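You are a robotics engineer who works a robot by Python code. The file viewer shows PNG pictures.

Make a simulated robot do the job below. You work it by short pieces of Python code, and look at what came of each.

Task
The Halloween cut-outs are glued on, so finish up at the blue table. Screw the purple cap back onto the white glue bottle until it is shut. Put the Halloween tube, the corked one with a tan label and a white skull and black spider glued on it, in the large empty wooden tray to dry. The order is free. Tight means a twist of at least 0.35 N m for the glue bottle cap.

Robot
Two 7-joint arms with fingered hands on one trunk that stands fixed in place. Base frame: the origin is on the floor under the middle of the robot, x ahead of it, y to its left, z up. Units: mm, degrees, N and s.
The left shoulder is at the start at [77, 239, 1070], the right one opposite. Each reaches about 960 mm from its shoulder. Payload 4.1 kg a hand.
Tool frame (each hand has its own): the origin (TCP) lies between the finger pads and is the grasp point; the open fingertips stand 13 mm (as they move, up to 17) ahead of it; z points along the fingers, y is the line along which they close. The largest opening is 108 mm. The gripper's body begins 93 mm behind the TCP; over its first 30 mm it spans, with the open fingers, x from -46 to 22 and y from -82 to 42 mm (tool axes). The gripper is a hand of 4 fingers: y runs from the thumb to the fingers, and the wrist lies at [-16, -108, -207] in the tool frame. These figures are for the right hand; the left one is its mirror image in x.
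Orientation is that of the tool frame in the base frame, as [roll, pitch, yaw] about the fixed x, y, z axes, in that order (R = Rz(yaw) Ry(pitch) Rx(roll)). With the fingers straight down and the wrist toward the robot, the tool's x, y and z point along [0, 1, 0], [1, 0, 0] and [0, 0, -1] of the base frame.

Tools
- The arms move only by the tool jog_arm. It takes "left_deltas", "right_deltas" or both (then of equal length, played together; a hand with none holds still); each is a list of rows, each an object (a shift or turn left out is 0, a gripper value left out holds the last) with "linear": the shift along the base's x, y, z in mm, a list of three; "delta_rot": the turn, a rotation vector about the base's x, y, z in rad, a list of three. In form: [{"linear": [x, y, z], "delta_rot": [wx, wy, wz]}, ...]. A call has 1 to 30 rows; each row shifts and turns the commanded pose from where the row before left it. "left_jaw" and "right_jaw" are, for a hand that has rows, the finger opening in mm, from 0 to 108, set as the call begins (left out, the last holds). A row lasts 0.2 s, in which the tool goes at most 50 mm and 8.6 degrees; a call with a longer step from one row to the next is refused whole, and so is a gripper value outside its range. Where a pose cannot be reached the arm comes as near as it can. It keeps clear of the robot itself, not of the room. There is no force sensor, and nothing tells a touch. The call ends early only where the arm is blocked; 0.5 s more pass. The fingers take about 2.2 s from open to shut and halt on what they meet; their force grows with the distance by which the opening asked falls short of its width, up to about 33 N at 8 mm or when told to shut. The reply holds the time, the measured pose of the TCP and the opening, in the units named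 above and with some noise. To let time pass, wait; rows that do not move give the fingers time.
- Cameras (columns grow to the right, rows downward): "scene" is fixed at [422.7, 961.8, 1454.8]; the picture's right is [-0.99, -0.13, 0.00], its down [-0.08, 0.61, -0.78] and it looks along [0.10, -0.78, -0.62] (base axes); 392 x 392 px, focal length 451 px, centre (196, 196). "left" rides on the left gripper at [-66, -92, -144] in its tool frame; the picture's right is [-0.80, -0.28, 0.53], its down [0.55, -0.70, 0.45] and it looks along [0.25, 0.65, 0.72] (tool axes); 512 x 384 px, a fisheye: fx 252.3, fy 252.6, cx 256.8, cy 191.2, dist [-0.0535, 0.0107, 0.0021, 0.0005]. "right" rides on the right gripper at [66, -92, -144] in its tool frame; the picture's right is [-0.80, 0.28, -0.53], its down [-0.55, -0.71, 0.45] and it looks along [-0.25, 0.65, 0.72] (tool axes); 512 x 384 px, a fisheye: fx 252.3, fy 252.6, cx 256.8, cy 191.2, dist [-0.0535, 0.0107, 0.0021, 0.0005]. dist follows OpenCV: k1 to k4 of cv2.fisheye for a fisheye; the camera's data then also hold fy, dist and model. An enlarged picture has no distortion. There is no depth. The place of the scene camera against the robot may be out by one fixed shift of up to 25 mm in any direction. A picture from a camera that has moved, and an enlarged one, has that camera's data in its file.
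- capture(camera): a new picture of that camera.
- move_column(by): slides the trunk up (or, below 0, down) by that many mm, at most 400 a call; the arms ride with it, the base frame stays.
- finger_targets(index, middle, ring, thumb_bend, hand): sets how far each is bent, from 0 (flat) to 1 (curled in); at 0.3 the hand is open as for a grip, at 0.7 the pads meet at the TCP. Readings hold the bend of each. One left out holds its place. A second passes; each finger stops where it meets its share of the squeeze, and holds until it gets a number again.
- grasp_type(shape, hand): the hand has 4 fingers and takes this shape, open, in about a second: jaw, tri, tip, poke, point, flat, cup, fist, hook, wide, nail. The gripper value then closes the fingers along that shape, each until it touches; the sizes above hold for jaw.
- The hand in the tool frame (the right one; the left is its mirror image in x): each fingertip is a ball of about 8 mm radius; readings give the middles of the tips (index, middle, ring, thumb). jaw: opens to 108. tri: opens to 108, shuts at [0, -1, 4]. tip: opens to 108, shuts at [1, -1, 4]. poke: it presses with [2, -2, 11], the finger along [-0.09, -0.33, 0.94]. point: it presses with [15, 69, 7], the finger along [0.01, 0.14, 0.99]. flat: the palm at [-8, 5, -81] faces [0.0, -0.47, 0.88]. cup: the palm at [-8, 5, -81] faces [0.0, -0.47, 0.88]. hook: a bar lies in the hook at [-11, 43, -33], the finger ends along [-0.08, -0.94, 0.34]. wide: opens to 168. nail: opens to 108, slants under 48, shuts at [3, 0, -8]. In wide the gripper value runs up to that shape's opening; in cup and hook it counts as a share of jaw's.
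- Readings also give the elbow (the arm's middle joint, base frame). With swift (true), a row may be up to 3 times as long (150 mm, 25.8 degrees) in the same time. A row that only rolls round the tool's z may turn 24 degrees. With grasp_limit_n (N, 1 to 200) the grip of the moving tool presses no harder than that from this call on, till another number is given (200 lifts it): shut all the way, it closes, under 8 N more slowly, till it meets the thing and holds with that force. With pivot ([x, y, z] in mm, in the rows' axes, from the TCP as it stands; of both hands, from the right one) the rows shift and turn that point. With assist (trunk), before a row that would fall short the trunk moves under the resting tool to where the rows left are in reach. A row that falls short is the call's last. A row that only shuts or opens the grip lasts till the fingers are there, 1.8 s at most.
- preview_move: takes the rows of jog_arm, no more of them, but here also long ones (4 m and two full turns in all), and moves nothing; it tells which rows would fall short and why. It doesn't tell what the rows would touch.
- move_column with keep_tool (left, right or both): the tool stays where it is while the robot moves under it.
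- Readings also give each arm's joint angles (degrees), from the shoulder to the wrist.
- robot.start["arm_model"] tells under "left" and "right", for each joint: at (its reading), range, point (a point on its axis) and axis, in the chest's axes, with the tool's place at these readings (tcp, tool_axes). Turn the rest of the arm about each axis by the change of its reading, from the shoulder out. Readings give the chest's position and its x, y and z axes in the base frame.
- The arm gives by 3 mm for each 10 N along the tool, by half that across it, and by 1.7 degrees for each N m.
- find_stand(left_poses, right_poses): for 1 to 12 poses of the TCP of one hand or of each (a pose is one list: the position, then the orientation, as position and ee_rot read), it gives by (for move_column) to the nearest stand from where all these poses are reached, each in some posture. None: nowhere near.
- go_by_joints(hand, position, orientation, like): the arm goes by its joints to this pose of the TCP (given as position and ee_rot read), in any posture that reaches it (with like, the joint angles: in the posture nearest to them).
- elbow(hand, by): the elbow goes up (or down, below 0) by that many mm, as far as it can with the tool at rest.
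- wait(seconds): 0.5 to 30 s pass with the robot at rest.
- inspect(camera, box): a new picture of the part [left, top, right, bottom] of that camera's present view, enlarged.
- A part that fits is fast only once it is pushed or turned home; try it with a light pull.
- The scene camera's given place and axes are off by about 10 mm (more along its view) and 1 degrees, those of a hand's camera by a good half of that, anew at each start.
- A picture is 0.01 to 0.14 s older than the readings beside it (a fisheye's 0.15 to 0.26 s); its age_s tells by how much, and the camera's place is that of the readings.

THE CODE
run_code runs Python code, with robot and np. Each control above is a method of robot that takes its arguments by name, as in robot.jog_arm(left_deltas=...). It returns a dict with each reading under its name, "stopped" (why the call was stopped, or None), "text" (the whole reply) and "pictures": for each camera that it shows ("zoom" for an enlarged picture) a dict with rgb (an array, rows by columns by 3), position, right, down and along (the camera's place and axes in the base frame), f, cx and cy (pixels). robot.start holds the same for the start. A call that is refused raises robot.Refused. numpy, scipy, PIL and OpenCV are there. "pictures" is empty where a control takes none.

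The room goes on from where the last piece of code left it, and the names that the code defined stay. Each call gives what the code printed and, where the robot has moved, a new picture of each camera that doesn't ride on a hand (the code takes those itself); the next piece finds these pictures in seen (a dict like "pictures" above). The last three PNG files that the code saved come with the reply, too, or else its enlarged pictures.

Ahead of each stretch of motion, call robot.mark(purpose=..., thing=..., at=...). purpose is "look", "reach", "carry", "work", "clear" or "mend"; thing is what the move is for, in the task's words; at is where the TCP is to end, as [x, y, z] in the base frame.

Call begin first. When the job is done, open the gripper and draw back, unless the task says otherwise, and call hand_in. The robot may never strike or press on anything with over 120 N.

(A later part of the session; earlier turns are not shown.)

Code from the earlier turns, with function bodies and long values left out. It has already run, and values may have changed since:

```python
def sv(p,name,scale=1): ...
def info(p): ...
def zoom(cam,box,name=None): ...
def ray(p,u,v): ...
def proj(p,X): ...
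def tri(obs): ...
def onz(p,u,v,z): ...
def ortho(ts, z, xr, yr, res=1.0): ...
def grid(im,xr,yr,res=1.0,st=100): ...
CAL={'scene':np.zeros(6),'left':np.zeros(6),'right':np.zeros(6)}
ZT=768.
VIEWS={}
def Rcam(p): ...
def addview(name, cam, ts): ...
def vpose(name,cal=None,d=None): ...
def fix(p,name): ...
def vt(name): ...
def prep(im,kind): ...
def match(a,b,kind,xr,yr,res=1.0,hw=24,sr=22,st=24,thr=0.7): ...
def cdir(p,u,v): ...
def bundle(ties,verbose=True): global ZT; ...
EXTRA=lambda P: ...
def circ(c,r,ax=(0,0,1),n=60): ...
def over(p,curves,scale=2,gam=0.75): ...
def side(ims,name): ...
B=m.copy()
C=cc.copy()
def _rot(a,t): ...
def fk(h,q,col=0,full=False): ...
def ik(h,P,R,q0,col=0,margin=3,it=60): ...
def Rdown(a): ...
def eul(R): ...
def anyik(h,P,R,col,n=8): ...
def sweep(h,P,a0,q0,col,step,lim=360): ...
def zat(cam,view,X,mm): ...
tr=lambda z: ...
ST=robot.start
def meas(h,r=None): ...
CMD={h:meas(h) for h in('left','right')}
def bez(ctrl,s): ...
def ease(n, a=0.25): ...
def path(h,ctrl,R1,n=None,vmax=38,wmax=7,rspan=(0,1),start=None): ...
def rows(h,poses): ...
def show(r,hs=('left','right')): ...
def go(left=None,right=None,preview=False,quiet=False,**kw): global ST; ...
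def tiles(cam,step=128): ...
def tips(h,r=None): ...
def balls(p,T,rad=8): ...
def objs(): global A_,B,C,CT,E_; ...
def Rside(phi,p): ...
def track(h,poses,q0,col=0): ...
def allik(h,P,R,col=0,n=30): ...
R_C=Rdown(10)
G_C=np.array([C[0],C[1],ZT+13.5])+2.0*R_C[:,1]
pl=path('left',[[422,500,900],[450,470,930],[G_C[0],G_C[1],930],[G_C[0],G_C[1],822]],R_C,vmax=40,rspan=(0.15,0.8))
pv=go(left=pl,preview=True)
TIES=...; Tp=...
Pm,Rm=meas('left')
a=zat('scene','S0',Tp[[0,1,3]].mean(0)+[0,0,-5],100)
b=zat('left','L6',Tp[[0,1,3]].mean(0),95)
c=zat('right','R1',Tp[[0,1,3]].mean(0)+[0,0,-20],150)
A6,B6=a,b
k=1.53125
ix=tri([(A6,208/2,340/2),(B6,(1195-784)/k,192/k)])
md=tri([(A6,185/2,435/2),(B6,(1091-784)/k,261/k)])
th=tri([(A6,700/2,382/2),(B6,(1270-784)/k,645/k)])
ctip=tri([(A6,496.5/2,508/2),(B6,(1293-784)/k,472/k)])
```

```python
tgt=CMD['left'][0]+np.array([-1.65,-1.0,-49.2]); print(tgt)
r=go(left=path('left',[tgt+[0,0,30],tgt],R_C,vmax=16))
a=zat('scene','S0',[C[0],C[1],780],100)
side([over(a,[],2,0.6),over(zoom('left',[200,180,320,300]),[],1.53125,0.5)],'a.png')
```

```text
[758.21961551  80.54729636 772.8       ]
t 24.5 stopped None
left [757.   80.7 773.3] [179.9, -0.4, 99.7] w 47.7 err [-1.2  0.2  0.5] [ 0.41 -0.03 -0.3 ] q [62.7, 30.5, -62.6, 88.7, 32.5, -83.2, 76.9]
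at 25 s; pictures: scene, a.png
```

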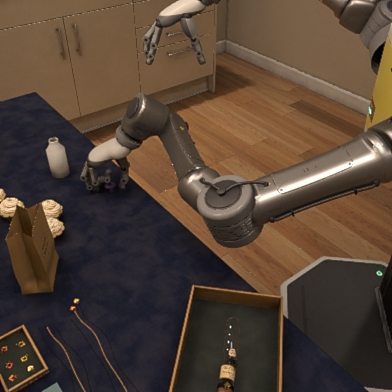

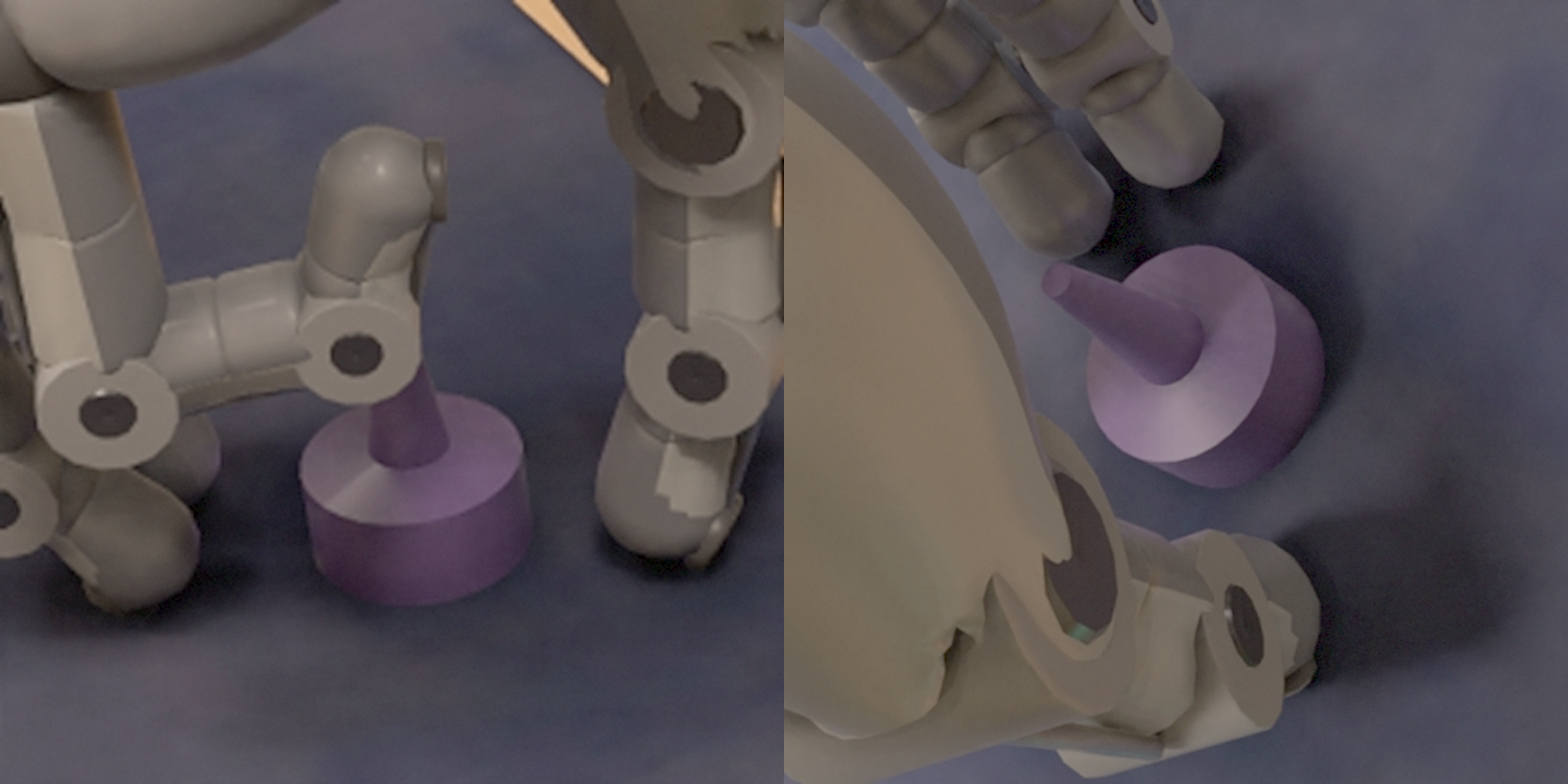

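```python
r=go(left=[CMD['left']]*2,left_jaw=0,grasp_limit_n=20); print(r['left_fingertips'],r['left_bend'])
a=zat('scene','S0',[C[0],C[1],780],100); b=zoom('left',[200,180,320,300])
side([over(a,[],2,0.6),over(b,[],1.53125,0.5)],'a.png'); A7,B7=a,b; ST7=ST
```

```text
t 25.8 stopped None
left [757.   80.3 773.6] [180.0, -0.2, 99.8] w 17.8 err [-1.2 -0.2  0.8] [ 0.2   0.03 -0.2 ] q [62.7, 30.5, -62.6, 88.7, 32.6, -83.2, 76.9]
[[-10.2, 15.5, 5.4], [10.0, 14.2, 5.2], [26.6, -8.0, -60.0], [1.5, -23.3, 2.5]] [0.64, 0.65, 0.95, 0.6]
at 26 s; pictures: scene, a.png
```

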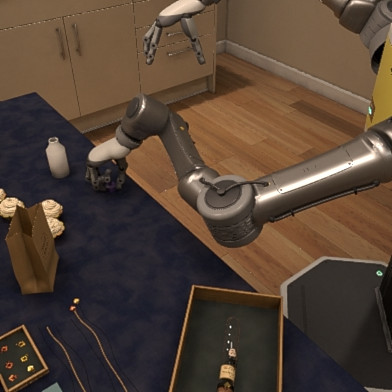

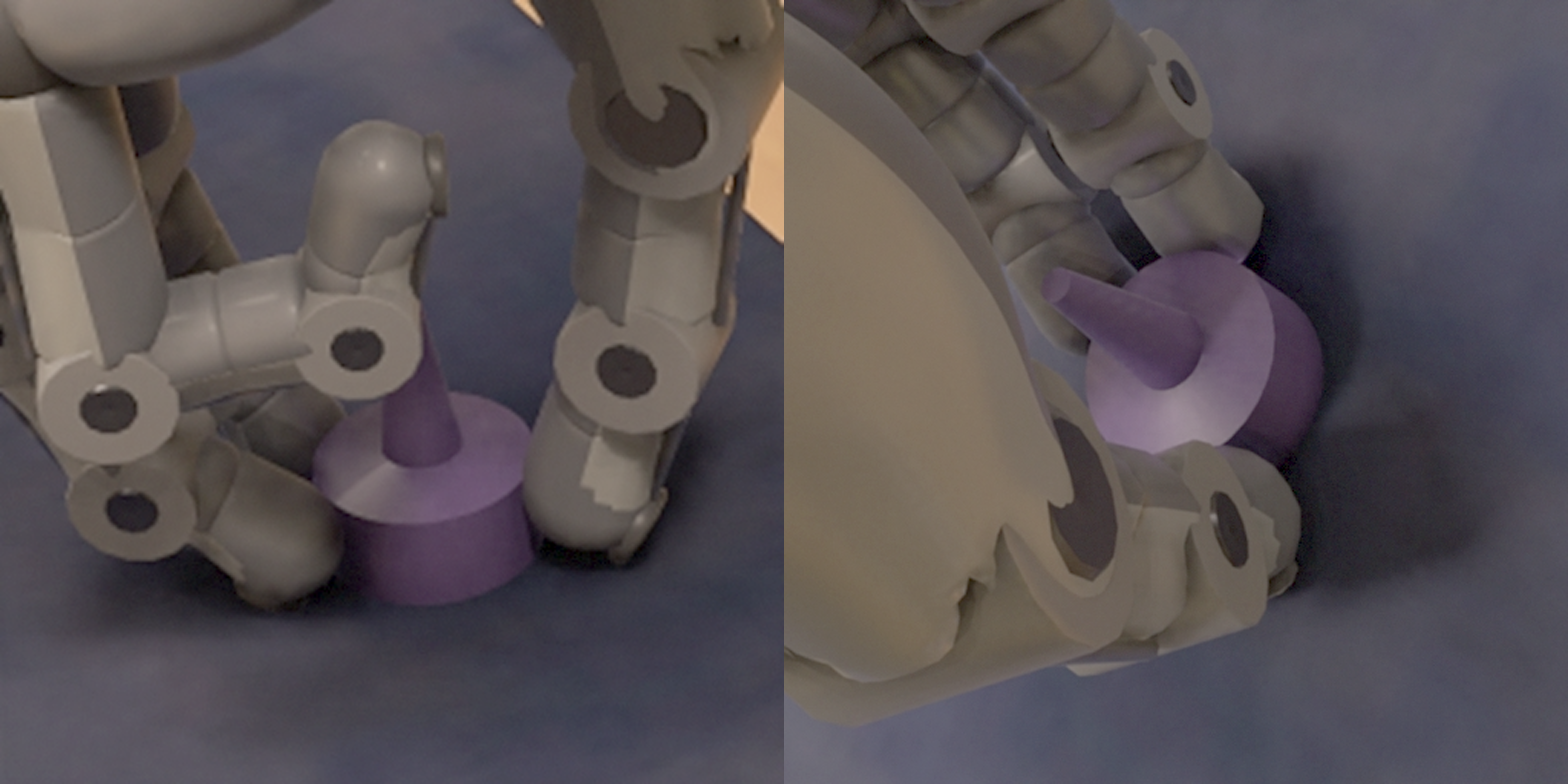

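```python
def turn(P,a0,a1,n,dz=0): return [(np.array(P,float)+[0,0,dz*i/n],Rdown(a0+(a1-a0)*i/n)) for i in range(1,n+1)]
P0=CMD['left'][0]
for W in ([660,190],[640,215],[680,180]):
  for a0 in (75,90,110):
    pl=[(P0+[0,0,50],R_C),(np.array([700,150,890.]),Rdown(30)),(np.array(W+[915.]),Rdown(a0)),(np.array(W+[872.]),Rdown(a0))]+turn(W+[872],a0,a0-345,23)
    a={'left_deltas':rows('left',pl)}
    t=robot.preview_move(**a)['text'].split('\n')[0]
    print(W,a0,t[:230])
```

```text
[660, 190] 75 left hand would fall short: row 25, 26, 27 (row 25: joint 6, 7 at its end (1 is at the shoulder); short by 2.0 mm and 8.0 degrees; another posture of the arm reaches the last pose; with assist the robot looks for a place from whic
[660, 190] 90 left hand would fall short: row 26, 27 (row 26: joint 6, 7 at its end (1 is at the shoulder); short by 2.0 mm and 8.0 degrees; another posture of the arm reaches the last pose; with assist the robot looks for a place from which th
[660, 190] 110 left hand would fall short: row 27 (row 27: joint 6, 7 at its end (1 is at the shoulder); short by 1.0 mm and 3.0 degrees; another posture of the arm reaches the last pose; with assist the robot looks for a place from which the ro
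[640, 215] 75 left hand would fall short: row 25, 26, 27 (row 25: joint 6, 7 at its end (1 is at the shoulder); short by 2.0 mm and 4.0 degrees; another posture of the arm reaches the last pose; with assist the robot looks for a place from whic
[640, 215] 90 left hand would fall short: row 26, 27 (row 26: joint 6, 7 at its end (1 is at the shoulder); short by 2.0 mm and 4.0 degrees; another posture of the arm reaches the last pose; with assist the robot looks for a place from which th
[640, 215] 110 every row is in reach
[680, 180] 75 left hand would fall short: row 25, 26, 27 (row 25: joint 6, 7 at its end (1 is at the shoulder); short by 1.0 mm and 15.0 degrees; another posture of the arm reaches the last pose; with assist the robot looks for a place from whi
[680, 180] 90 left hand would fall short: row 26, 27 (row 26: joint 6, 7 at its end (1 is at the shoulder); short by 1.0 mm and 15.0 degrees; another posture of the arm reaches the last pose; with assist the robot looks for a place from which t
[680, 180] 110 left hand would fall short: row 27 (row 27: joint 6, 7 at its end (1 is at the shoulder); short by 2.0 mm and 9.0 degrees; another posture of the arm reaches the last pose; with assist the robot looks for a place from which the ro
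at 26 s; pictures: scene
```

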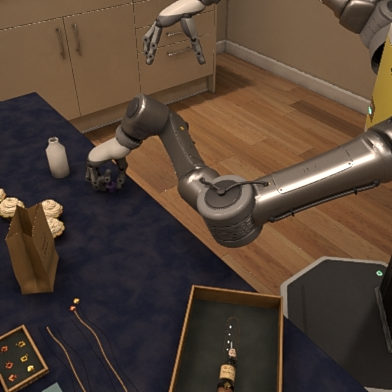

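```python
W=np.array([645.,210]); A0=100
pl=path('left',[P0+[0,0,70],[715,140,915],[W[0],W[1],915]],Rdown(A0),vmax=26,wmax=7.8,rspan=(0.2,1))
print(len(pl)); print(np.array([p for p,_ in pl]).round()[::2])
pv=go(left=pl,preview=True)
if 'every row is in reach' in pv['text']:
    robot.mark(purpose='carry',thing='purple cap',at=[W[0],W[1],915])
    r=go(left=pl); print(r['left_fingertips'],r['chest position'],r['left_elbow'],[l for l in r['text'].split('\n') if 'allow' in l])
    a=zat('scene','S0',[W[0],W[1],920],120); b=zoom('left',[200,180,320,300]); A8,B8=a,b; ST8=ST
    side([over(a,[],2,0.6),over(b,[],1.53125,0.5)],'a.png')
```

```text
20
[[758.  81. 774.]
 [758.  81. 788.]
 [754.  87. 813.]
 [744.  99. 842.]
 [731. 116. 866.]
 [714. 136. 886.]
 [695. 158. 901.]
 [673. 181. 911.]
 [655. 200. 914.]
 [646. 209. 915.]]
every row is in reach
left fingertips at the last pose, as now bent (base frame): [[652.0, 226.0, 911.0], [633.0, 221.0, 911.0], [620.0, 196.0, 976.0], [648.0, 186.0, 913.0]]
t 30.3 stopped None
left [646.  209.3 915.8] [179.9, -0.2, -170.2] w 16.6 err [ 1.  -0.7  0.8] [ 0.06  0.21 -0.2 ] q [99.8, 46.3, -92.2, 98.6, 97.5, -111.5, 168.1]
[[-9.6, 15.3, 3.5], [9.9, 14.4, 4.4], [27.5, -4.3, -71.0], [0.7, -19.6, 2.9]] [4.9, 0.0, 1068.3] [433.9, 366.7, 1193.9] ["left joints allow a turn about the tool's z of: [330.0, -40.0]"]
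at 30 s; pictures: scene, a.png
```

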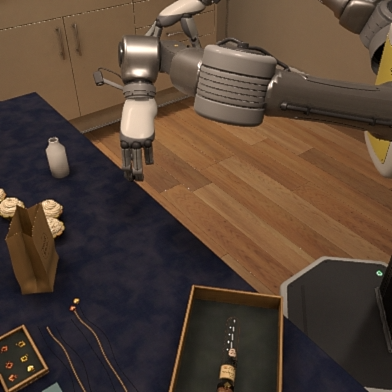

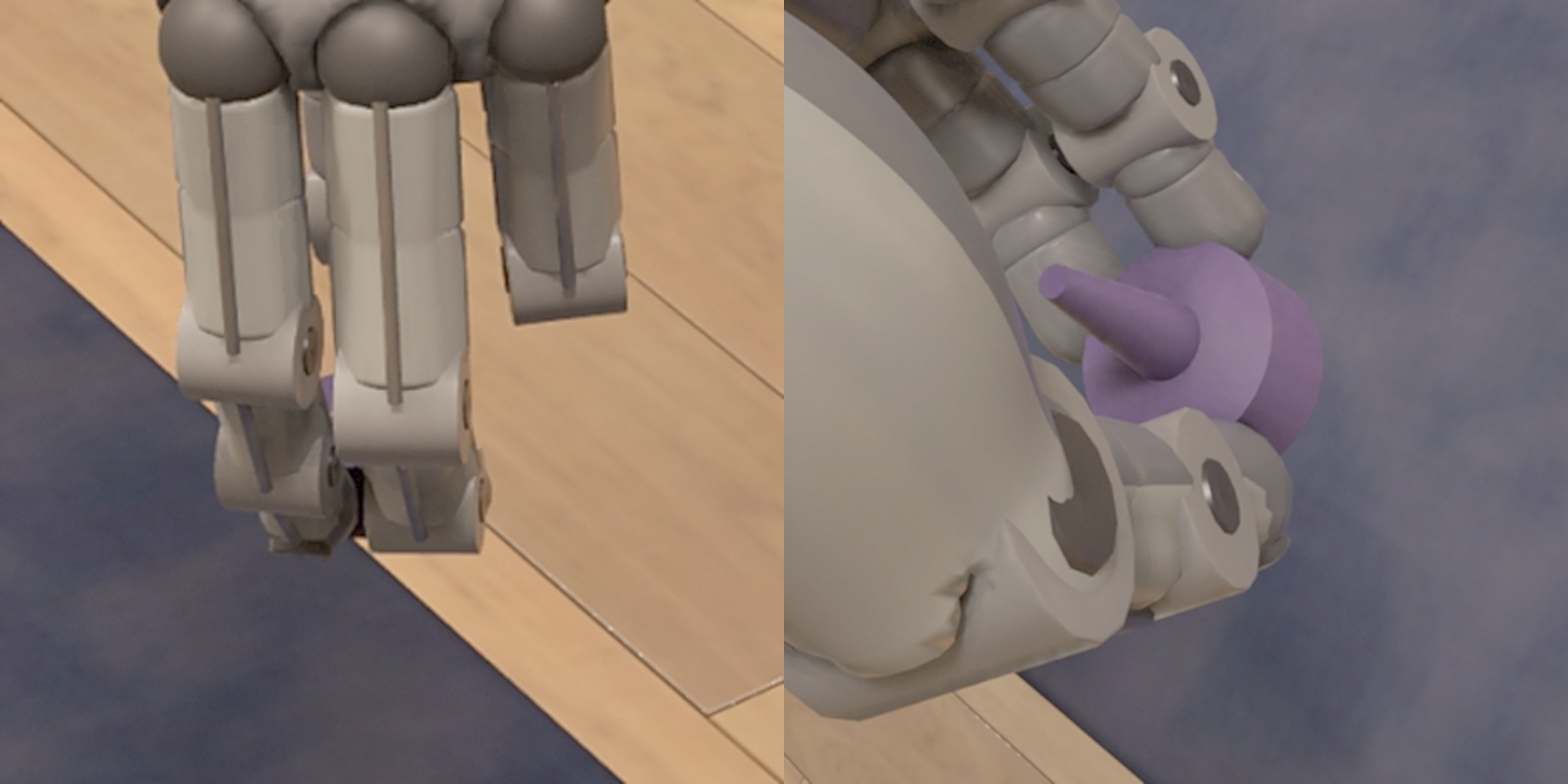

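```python
TL8=tiles('left'); addview('L8','left',TL8)
T=[]
for a,b in (('L8','S0'),('L8','L0'),('L8','L1')):
    T+=match(a,b,'table',(350,1100),(-100,750),1.0,sr=12)
T+=match('L8','L0','floor',(0,1200),(-700,500),2.0,sr=12,thr=0.6)
TIES+=T; bundle(TIES); objs()
PHI=62; R_B=Rside(PHI,15); G_B=np.array([B[0],B[1],ZT+49])
pre=G_B-70*R_B[:,2]
pr=path('right',[[700,-130,1010],G_B-150*R_B[:,2]+[0,0,15],pre],R_B,vmax=36,rspan=(0,.85)); print(len(pr))
print(np.array([p for p,_ in pr]).round()[::2])
pr2=path('right',[G_B],R_B,n=3,start=pr[-1]); pr3=path('right',[[W[0],W[1],G_B[2]]],Rside(85,15),n=6,start=pr2[-1])
go(right=pr+pr2+pr3,preview=True)
for q,e in track('right',pr+pr2+pr3,ST['right_joint angles'])[::2]: print(q.round(),round(e,1))
```

```text
L8 [0. 0. 0.]
L8 S0 table 104 [ 5.58 -6.18  0.  ] [0.34 0.32 0.  ]
L8 L0 table 126 [ 5.5 -6.1  0. ] [0.38 0.34 0.  ]
L8 L1 table 93 [ 5.59 -6.13  0.  ] [0.35 0.36 0.  ]
L8 L0 floor 29 [ 5.73 -4.24  0.  ] [0.69 0.81 0.  ]
scene [ 4.56 -9.24 -4.45 -0.14  0.1   0.29] sd [0.68 0.67 1.09 0.01 0.04 0.03]
left [-2.25  2.38 -2.5  -0.01 -0.19  0.23] sd [0.47 0.43 0.71 0.04 0.04 0.05]
right [-3.9  -0.79  9.58 -0.01  0.73 -0.29] sd [0.76 0.5  0.81 0.06 0.06 0.07]
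ZT 760.5 0.6
{('S0', 'L0', 'table'): np.float64(0.17), ('S0', 'R0', 'table'): np.float64(0.16), ('S0', 'R0', 'floor'): np.float64(0.3), ('L0', 'R0', 'table'): np.float64(0.24), ('L0', 'R0', 'floor'): np.float64(0.37), ('L1', 'S0', 'table'): np.float64(0.18), ('L1', 'R0', 'table'): np.float64(0.2), ('L1', 'L0', 'table'): np.float64(0.23), ('R1', 'S0', 'table'): np.float64(0.2), ('L1', 'R0', 'floor'): np.float64(0.26), ('L2', 'S0', 'table'): np.float64(0.2), ('L2', 'R0', 'table'): np.float64(0.22), ('L2', 'L1', 'table'): np.float64(0.18), ('L4', 'S0', 'table'): np.float64(0.26), ('L4', 'L0', 'table'): np.float64(0.34), ('L4', 'L0', 'floor'): np.float64(0.83), ('L6', 'S0', 'table'): np.float64(0.24), ('L6', 'R0', 'table'): np.float64(0.29), ('L6', 'L1', 'table'): np.float64(0.26), ('L6', 'R0', 'floor'): np.float64(0.5), ('L8', 'S0', 'table'): np.float64(0.19), ('L8', 'L0', 'table'): np.float64(0.27), ('L8', 'L1', 'table'): np.float64(0.27), ('L8', 'L0', 'floor'): np.float64(0.68)}
L0 [-0.43 -0.24 -0.62  0.04 -0.1  -0.05]
R0 [-0.37  0.39 -0.    0.01  0.   -0.  ]
L1 [-0.11 -0.04  1.14 -0.03 -0.01  0.02]
R1 [ 0.32 -0.4   0.06 -0.01  0.03 -0.01]
L2 [-0.58  0.56  0.23 -0.09 -0.06  0.01]
L4 [ 0.59 -0.68  0.37  0.    0.03  0.05]
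L6 [ 0.07  0.12 -1.35  0.01  0.09 -0.  ]
L8 [ 0.44  0.31  0.2   0.07  0.03 -0.02]
mouth [905.4  30.1 865.4] captip [755.   79.4 797.9] captop [754.8  79.6 773. ] cork [727.3 308.  774.2] end [773.3 176.3 774.7] ZT 760.5
18
[[ 604.  -56. 1054.]
 [ 623.  -69. 1044.]
 [ 662.  -87. 1019.]
 [ 706.  -97.  985.]
 [ 749.  -97.  949.]
 [ 790.  -90.  911.]
 [ 829.  -73.  873.]
 [ 860.  -49.  842.]
 [ 872.  -32.  829.]]
every row is in reach
right fingertips at the last pose, as now bent (base frame): [[704.0, 209.0, 818.0], [705.0, 204.0, 800.0], [704.0, 195.0, 783.0], [582.0, 214.0, 803.0]]
[ 103.   53.  -70.   99. -102.   85. -110.] 0.2
[ 100.   56.  -69.   99. -104.   80. -108.] 0.0
[  92.   60.  -67.   99. -108.   69. -104.] 0.0
[  83.   61.  -65.   96. -113.   55.  -97.] 0.0
[  74.   59.  -63.   92. -121.   42.  -88.] 0.0
[  66.   53.  -59.   86. -132.   32.  -76.] 0.0
[  57.   44.  -50.   78. -147.   23.  -65.] 0.0
[  56.   35.  -47.   67. -153.   17.  -63.] 0.0
[  57.   32.  -48.   61. -154.   14.  -63.] 0.2
[  59.   28.  -49.   56. -155.   13.  -63.] 0.0
[  64.   20.  -51.   42. -156.    8.  -62.] 0.1
[  56.   22.  -46.   62. -159.   16.  -66.] 0.2
[  50.   20.  -47.   79. -161.   23.  -68.] 0.0
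[  47.   17.  -49.   87. -161.   26.  -71.] 0.0
at 30 s; pictures: scene, 238_zoom.png, 239_zoom.png, 240_zoom.png
```

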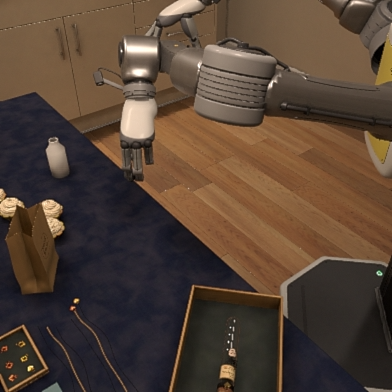

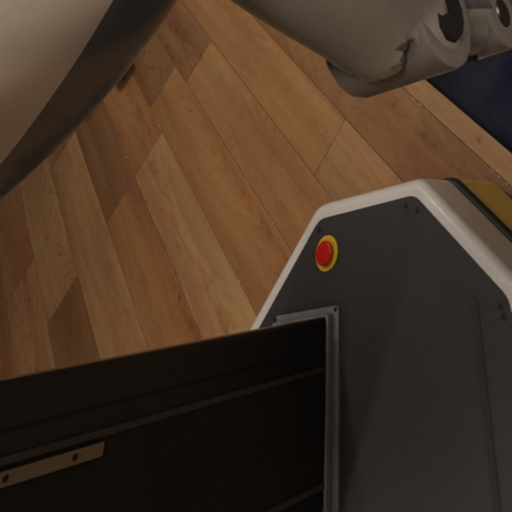

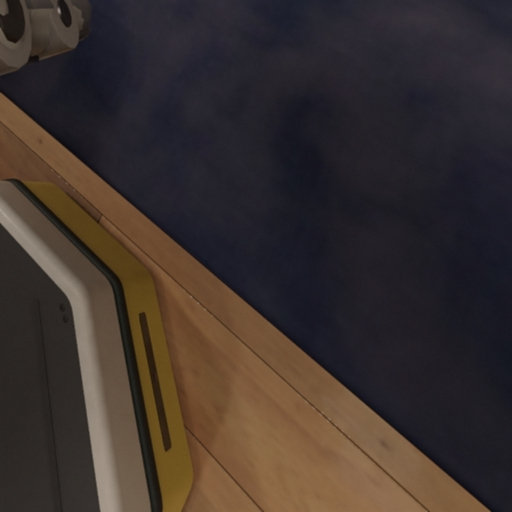

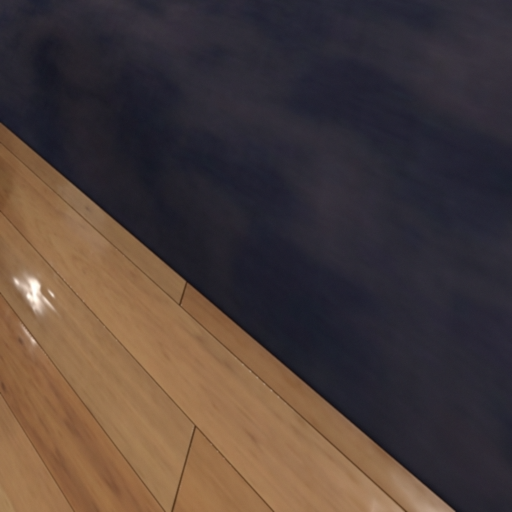

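```python
PIT=10; PHI=62; R_B=Rside(PHI,PIT)
fw=np.array([np.cos(np.radians(PHI)),np.sin(np.radians(PHI)),0])
G_B=np.array([B[0],B[1],ZT+53])+2*R_B[:,1]-1.0*fw
pre=G_B-55*R_B[:,2]
CMD['right']=(np.array([601.5,-54.9,1055.6]),Rdown(0))
pr=path('right',[[700,-130,1010],G_B-140*R_B[:,2]+[0,0,15],pre],R_B,vmax=34,rspan=(0,.85)); print(len(pr))
pr2=path('right',[G_B],R_B,n=3,start=pr[-1]); pr3=path('right',[[W[0],W[1],G_B[2]]],Rside(85,PIT),n=6,start=pr2[-1])
pv=go(right=pr+pr2+pr3,preview=True)
if 'every row is in reach' in pv['text']:
    robot.mark(purpose='reach',thing='white glue bottle',at=G_B.tolist())
    r=go(right=pr,right_jaw=78); show(r,['left']); print(r['right_fingertips'],r['chest position'],r['right_elbow'])
    TR9=tiles('right'); addview('R9','right',TR9)
    Tq=tips('right')
    bm=[circ(B,11.5),circ(B-[0,0,29],23),circ([B[0],B[1],ZT],23)]
    a=zat('scene','S0',G_B,220); R9=fix(robot.capture(camera='right')['pictures']['right'],'R9')
    side([over(a,balls(a,Tq,7)+bm,2,0.7),over(R9,balls(R9,Tq,7)+bm,2,0.7)],'a.png')
```

```text
19
every row is in reach
right fingertips at the last pose, as now bent (base frame): [[705.0, 209.0, 822.0], [705.0, 205.0, 803.0], [705.0, 198.0, 786.0], [583.0, 215.0, 807.0]]
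t 35.4 stopped None
right [877.7 -21.3 823. ] [-179.5, -80.0, 61.5] w 81.1 err [-3.6 -1.8 -0.1] [ 0.04  0.08 -0.01] q [52.3, 25.7, -38.4, 56.3, -144.1, 8.0, -81.9]
t 35.4 stopped None
left [646.1 209.1 915.5] [179.8, -0.3, -170.2] w 16.6 err [ 1.1 -0.9  0.5] [ 0.15  0.33 -0.2 ] q [99.8, 46.3, -92.2, 98.7, 97.5, -111.6, 168.1]
[[9.1, 47.0, 5.0], [-10.7, 47.0, 3.1], [-27.7, 48.2, -0.5], [-5.2, -46.4, 3.6]] [5.4, 0.0, 1068.8] [408.2, -336.5, 882.3]
R9 [0. 0. 0.]
at 35 s; pictures: scene, a.png
```

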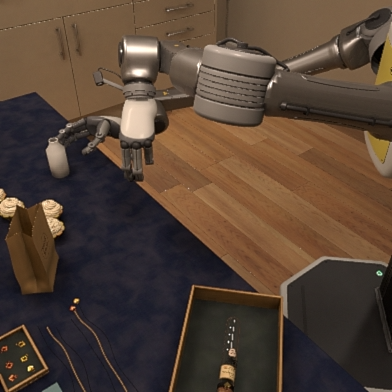

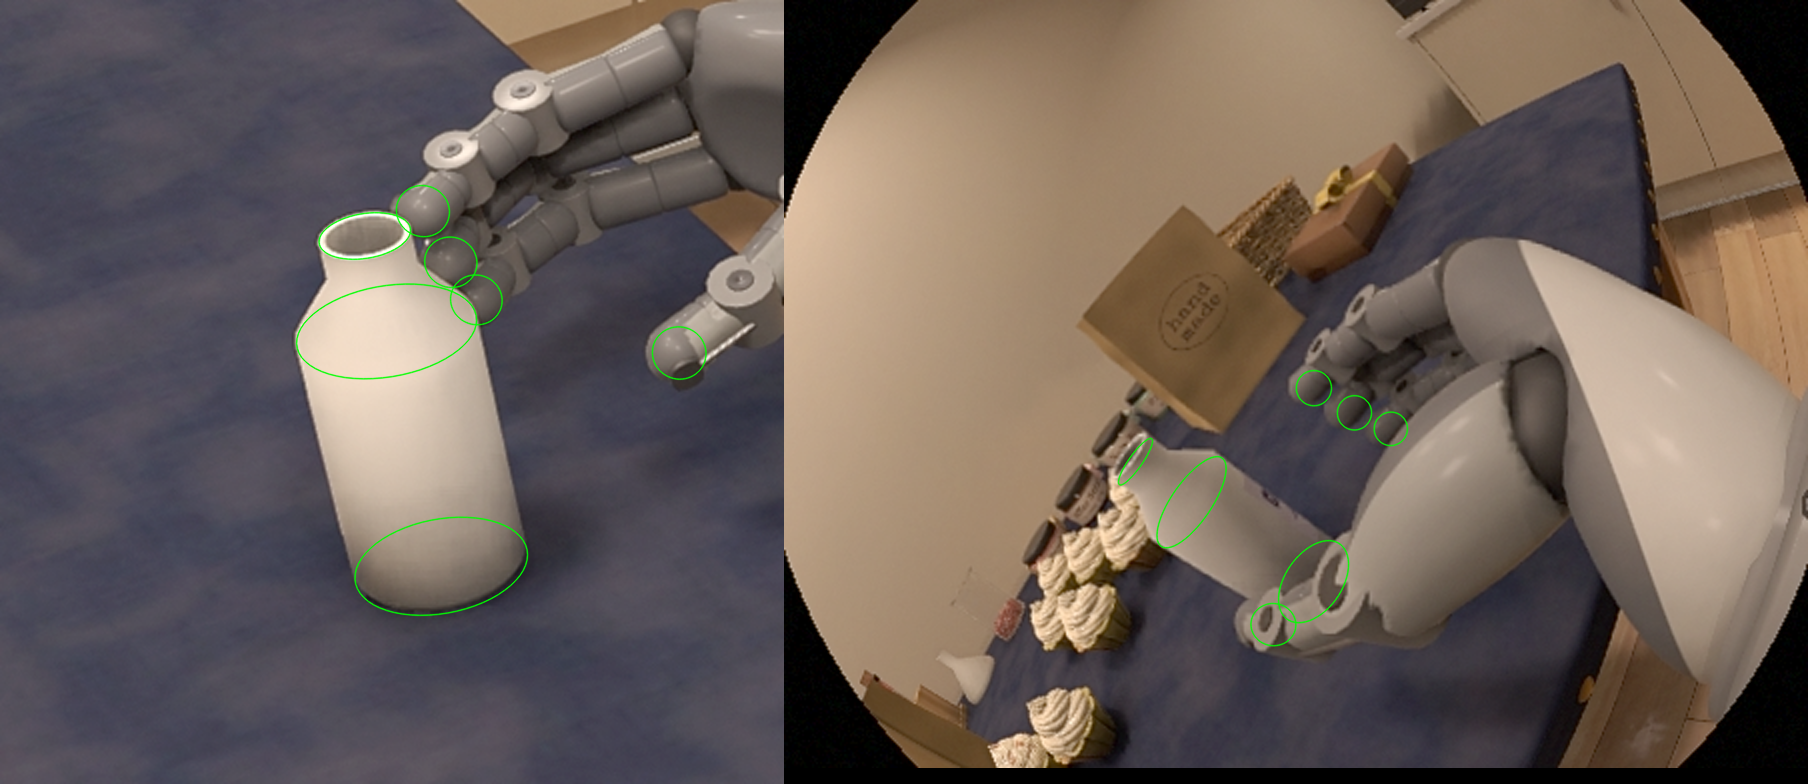

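```python
T=[]
for a,b in (('R9','S0'),('R9','R0'),('R9','L6')):
    T+=match(a,b,'table',(700,1300),(-350,300),1.0,sr=10)
TIES+=T; bundle(TIES,verbose=False); print(CAL['right'].round(2),VIEWS['R9']['d'].round(2)); objs()
G_B=np.array([B[0],B[1],ZT+53])+2*R_B[:,1]-1.0*fw
CMD['right']=(CMD['right'][0]+np.array([-3.0,-1.5,0]),CMD['right'][1])
r=go(right=path('right',[G_B],R_B,vmax=18))
Tq=tips('right'); Pm,Rm=meas('right'); print('axis in tool',(Rm.T@(np.array([B[0],B[1],Pm[2]])-Pm)).round(1))
bm=[circ(B,11.5),circ(B-[0,0,29],23),circ([B[0],B[1],ZT],23)]
a=zat('scene','S0',G_B,180); b=robot.capture(camera='right')['pictures']['right']
side([over(a,balls(a,Tq,7)+bm,2,0.7),over(b,[],2,0.7)],'a.png')
```

```text
R9 S0 table 57 [-3.65  1.28  0.  ] [1.11 3.46 0.  ]
R9 R0 table 50 [-4.66 -0.78  0.  ] [1.53 3.11 0.  ]
R9 L6 table 75 [-4.56  1.09  0.  ] [0.79 0.97 0.  ]
[-2.23 -0.27  9.27  0.05  0.71 -0.39] [ 0.23  0.62  0.66  0.05  0.01 -0.13]
mouth [905.7  29.4 866.4] captip [755.   78.5 798.8] captop [754.9  78.7 773.9] cork [727.1 307.3 775. ] end [773.4 175.6 775.5] ZT 761.3
t 37.6 stopped None
right [910.   27.7 813.8] [-179.5, -80.0, 61.5] w 81.1 err [ 3.   0.1 -0.5] [ 0.04  0.08 -0.01] q [60.9, 18.7, -45.8, 39.6, -142.7, 0.8, -78.4]
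axis in tool [-0.1 -4.6 -0.5]
at 38 s; pictures: scene, a.png
```

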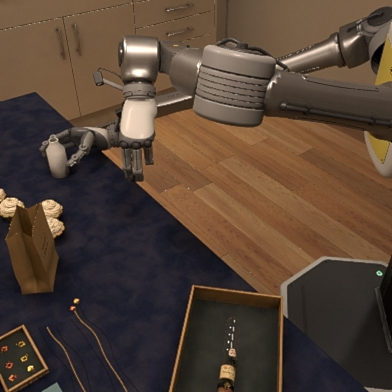

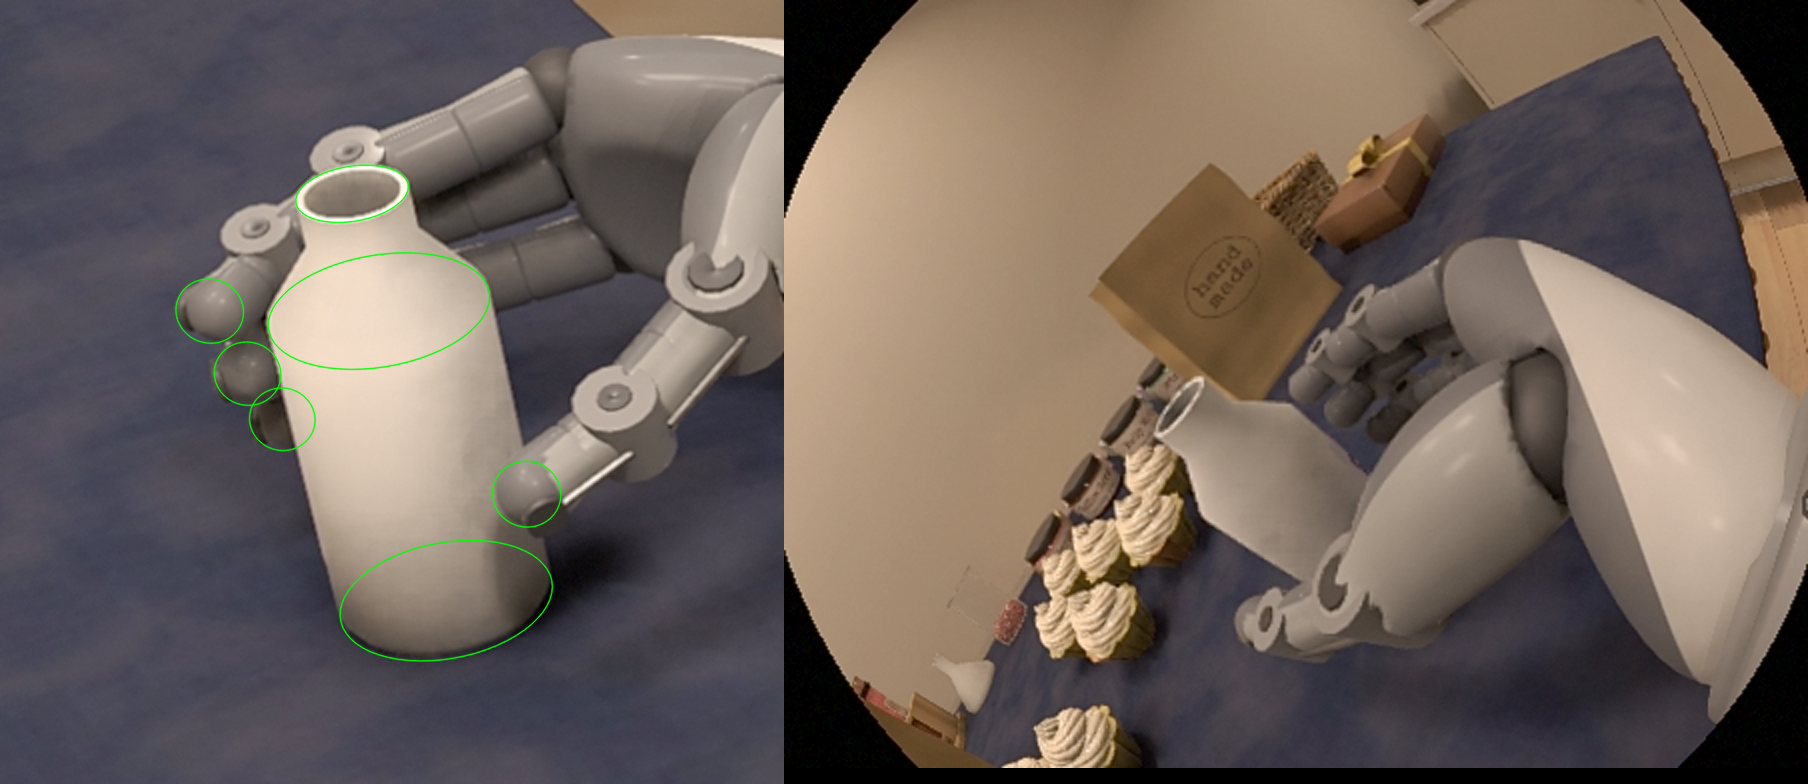

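```python
t=(CMD['right'][0]-3.0*R_B[:,1],R_B)
r=go(right=[t]*8,right_jaw=0,grasp_limit_n=25); print(r['right_fingertips'],r['right_bend']); show(r,['left'])
Tq=tips('right'); Pm,Rm=meas('right')
a=zat('scene','S0',G_B,180); b=robot.capture(camera='right')['pictures']['right']
side([over(a,balls(a,Tq,7)+bm,2,0.7),over(b,[],2,0.7)],'a.png')
```

```text
t 39.7 stopped None
right [906.3  29.5 814.6] [179.9, -80.0, 62.2] w 41.1 err [2.  0.5 0.3] [-0.01 -0.02  0.1 ] q [60.0, 18.6, -44.1, 40.8, -143.2, 1.6, -79.7]
[[9.1, 23.7, 5.6], [-10.0, 29.3, 3.9], [-27.1, 25.5, -0.1], [-3.1, -33.3, 3.0]] [0.57, 0.54, 0.57, 0.52]
t 39.7 stopped None
left [646.1 209.4 915.4] [179.9, -0.3, -170.2] w 16.7 err [ 1.1 -0.6  0.4] [ 0.05  0.31 -0.2 ] q [99.8, 46.3, -92.2, 98.7, 97.5, -111.6, 168.1]
at 40 s; pictures: scene, a.png
```

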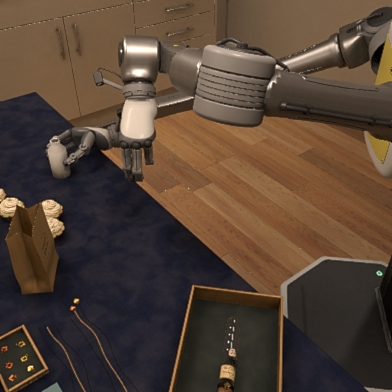

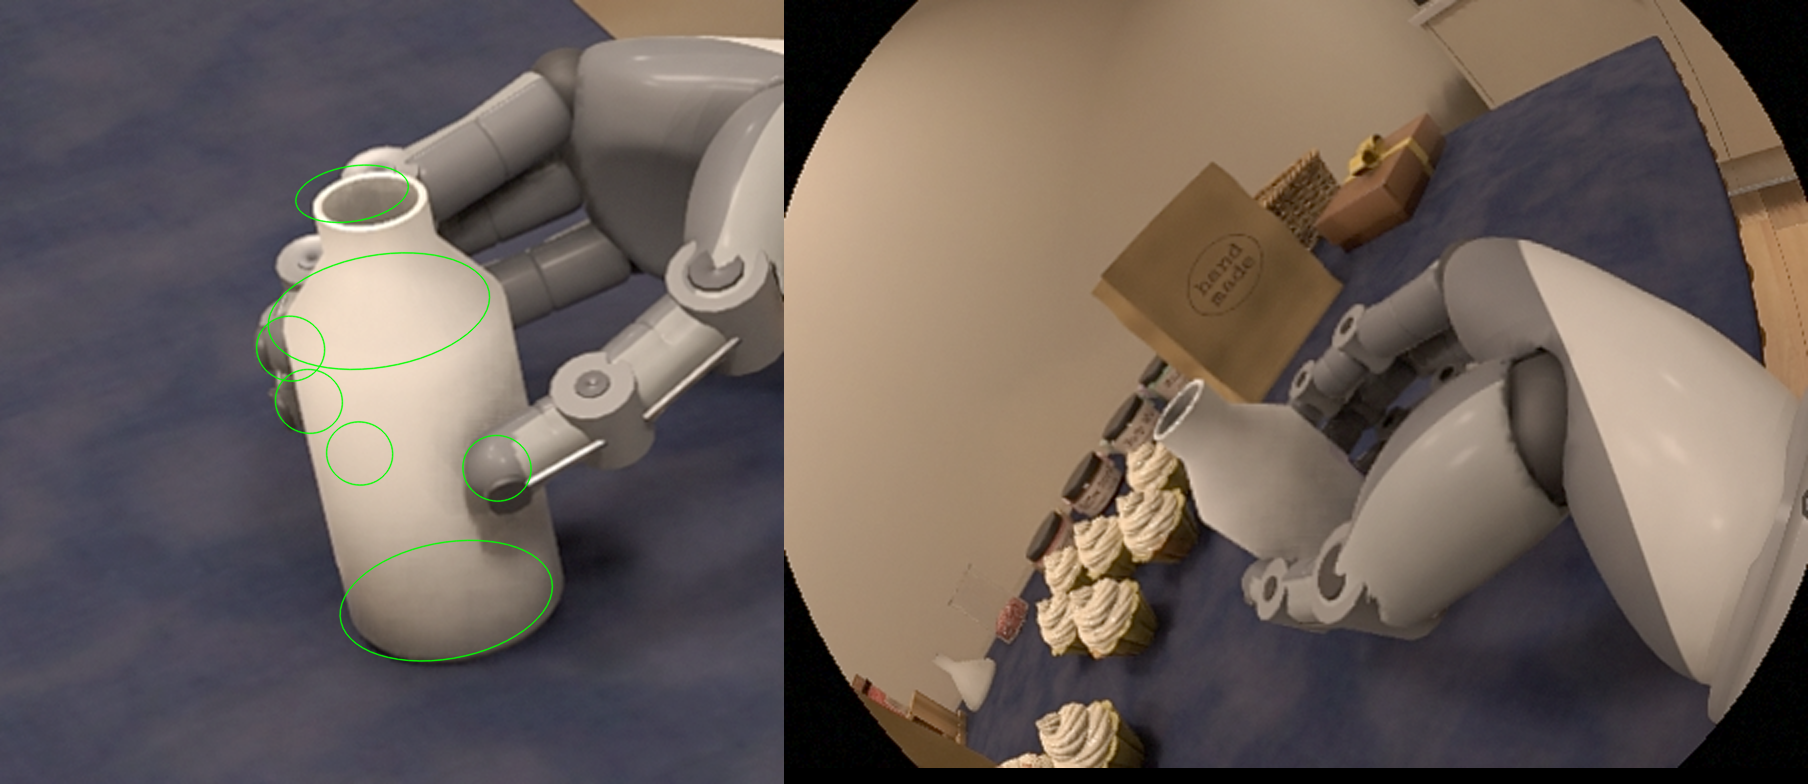

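```python
R_W=Rside(85,PIT); PB0=CMD['right'][0].copy(); HOME_R=CMD['right']; print(PB0)
GW=np.array([650.,205.5,PB0[2]])
pr=path('right',[PB0+[-10,7,22],[780,110,PB0[2]+18],GW+[10,-7,16],GW+[0,0,6]],R_W,vmax=26,rspan=(0.05,.95)); print(len(pr)); print(np.array([p for p,_ in pr]).round()[::2])
pv=go(right=pr,preview=True)
if 'every row is in reach' in pv['text']:
    robot.mark(purpose='carry',thing='white glue bottle',at=GW.tolist())
    r=go(right=pr); show(r,['left']); print(r['right_fingertips'],r['chest position'],r['right_elbow'])
    a=zat('scene','S0',[646,206,840],200); b=robot.capture(camera='right')['pictures']['right']; c=robot.capture(camera='left')['pictures']['left']
    side([over(a,[],2,0.7),over(b,[],2,0.7)],'a.png'); side([over(c,[],2,0.7)],'b.png')
```

```text
[904.34758084  28.98652397 814.31938014]
17
[[903.  30. 817.]
 [885.  42. 825.]
 [848.  67. 829.]
 [807.  94. 831.]
 [767. 122. 831.]
 [727. 150. 830.]
 [687. 179. 827.]
 [659. 199. 824.]
 [650. 206. 820.]]
every row is in reach
right fingertips at the last pose, as now bent (base frame): [[676.0, 210.0, 829.0], [681.0, 205.0, 810.0], [677.0, 199.0, 794.0], [619.0, 211.0, 817.0]]
t 44.4 stopped None
right [650.3 206.  820.6] [-179.7, -80.2, 84.7] w 34.5 err [0.3 0.5 0.3] [ 0.2   0.03 -0.  ] q [38.7, 11.8, -38.0, 83.8, -148.1, 21.9, -93.9]
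t 44.4 stopped None
left [646.2 209.7 915.3] [179.9, -0.3, -170.2] w 15.7 err [ 1.2 -0.3  0.3] [ 0.05  0.31 -0.2 ] q [99.7, 46.2, -92.2, 98.6, 97.5, -111.5, 168.0]
[[8.0, 23.8, 3.8], [-9.4, 26.3, 4.0], [-27.5, 24.7, -0.2], [-1.6, -29.9, 2.7]] [4.4, 1.0, 1068.5] [341.8, -266.8, 789.1]
at 44 s; pictures: scene, a.png, b.png
```

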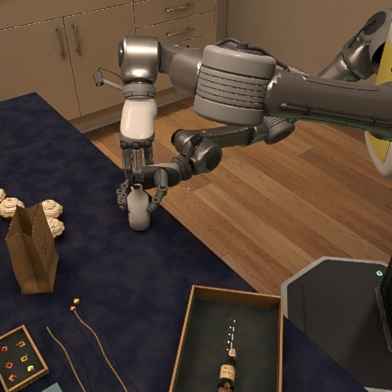

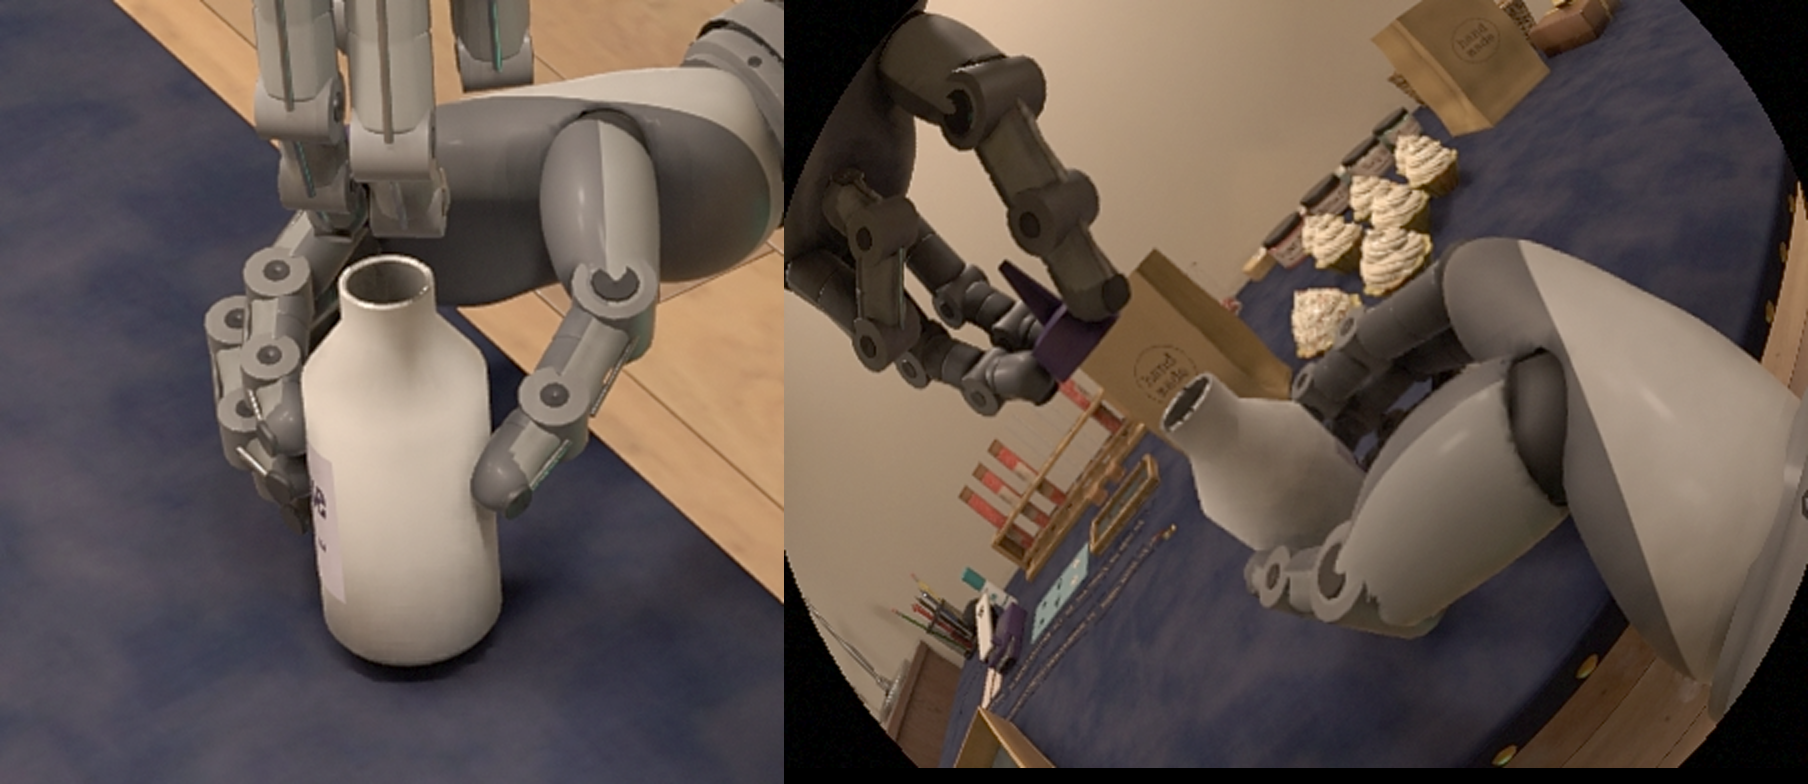

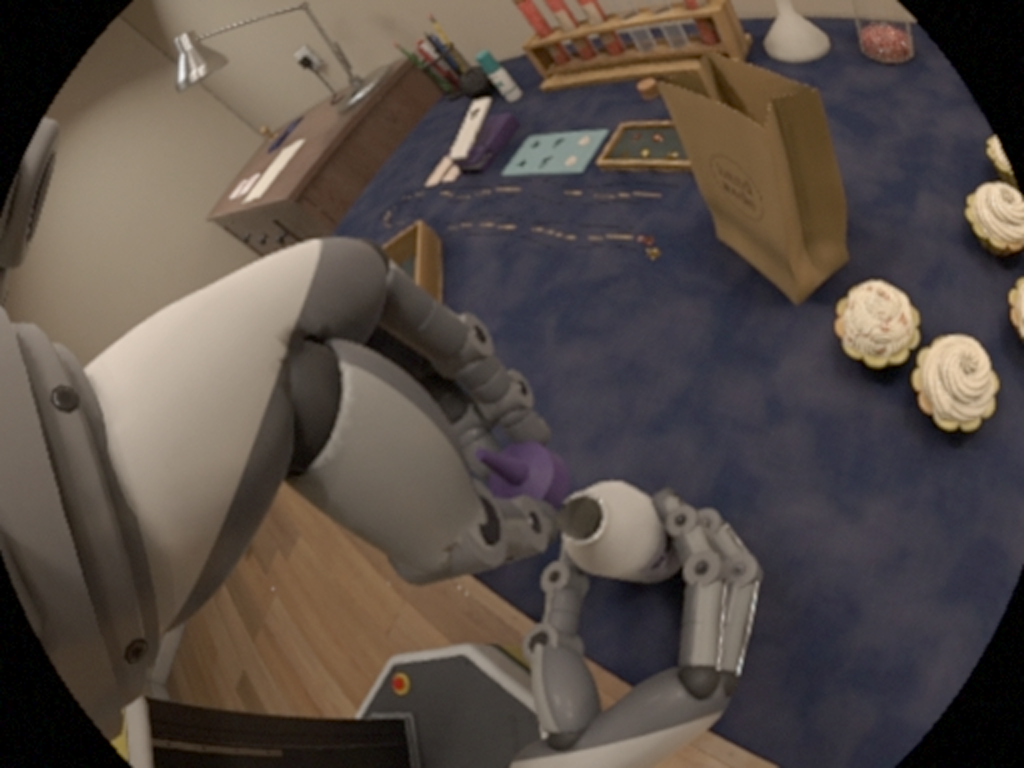

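```python
def register(name,cam,refs=('S0','L0'),xr=(400,1100),yr=(-150,700),sr=8,keep=True):
    addview(name,cam,tiles(cam)); T=[]
    for b in refs: T+=match(name,b,'table',xr,yr,1.0,sr=sr)
    TIES.extend(T); bundle(TIES,verbose=False); print(name,VIEWS[name]['d'].round(2),'ZT',round(ZT,1))
register('R10','right',('S0','L0','L1')); register('L10','left',('S0','L0')); print(CAL)
M0=np.array([647,207,872.])
Sa=zat('scene','S0',M0-[0,0,50],150); Ra=zat('right','R10',M0+[0,0,20],75); La=zat('left','L10',M0+[0,0,15],75); Rb=zat('right','R10',M0-[0,0,35],100)
side([over(Sa,[],2,0.8),over(Rb,[],1.53125,0.8)],'a.png'); side([over(Ra,[],1.53125,0.6),over(La,[],1.53125,0.6)],'b.png')
```

```text
R10 [0. 0. 0.]
R10 S0 table 131 [0.06 1.06 0.  ] [2.09 0.75 0.  ]
R10 L0 table 139 [0.61 1.15 0.  ] [2.13 0.98 0.  ]
R10 L1 table 124 [1.01 1.21 0.  ] [2.14 0.92 0.  ]
R10 [-0.57  1.14  0.07  0.07 -0.06 -0.13] ZT 760.9
L10 [0. 0. 0.]
L10 S0 table 74 [-0.75 -0.51  0.  ] [0.29 0.27 0.  ]
L10 L0 table 96 [-0.69 -0.39  0.  ] [0.39 0.4  0.  ]
L10 [-0.3   0.58 -0.12  0.02 -0.01 -0.04] ZT 760.9
{'scene': array([  5.96899002, -10.18159502,  -4.28329745,  -0.13963527,
         0.01822712,   0.22593191]), 'left': array([-1.79063683,  1.9266073 , -3.20708242, -0.06265777, -0.2396359 ,
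        0.14826852]), 'right': array([-2.49794747,  0.39766634, 10.15551333,  0.09158358,  0.6654209 ,
       -0.45195316])}
at 44 s; pictures: a.png, b.png
```

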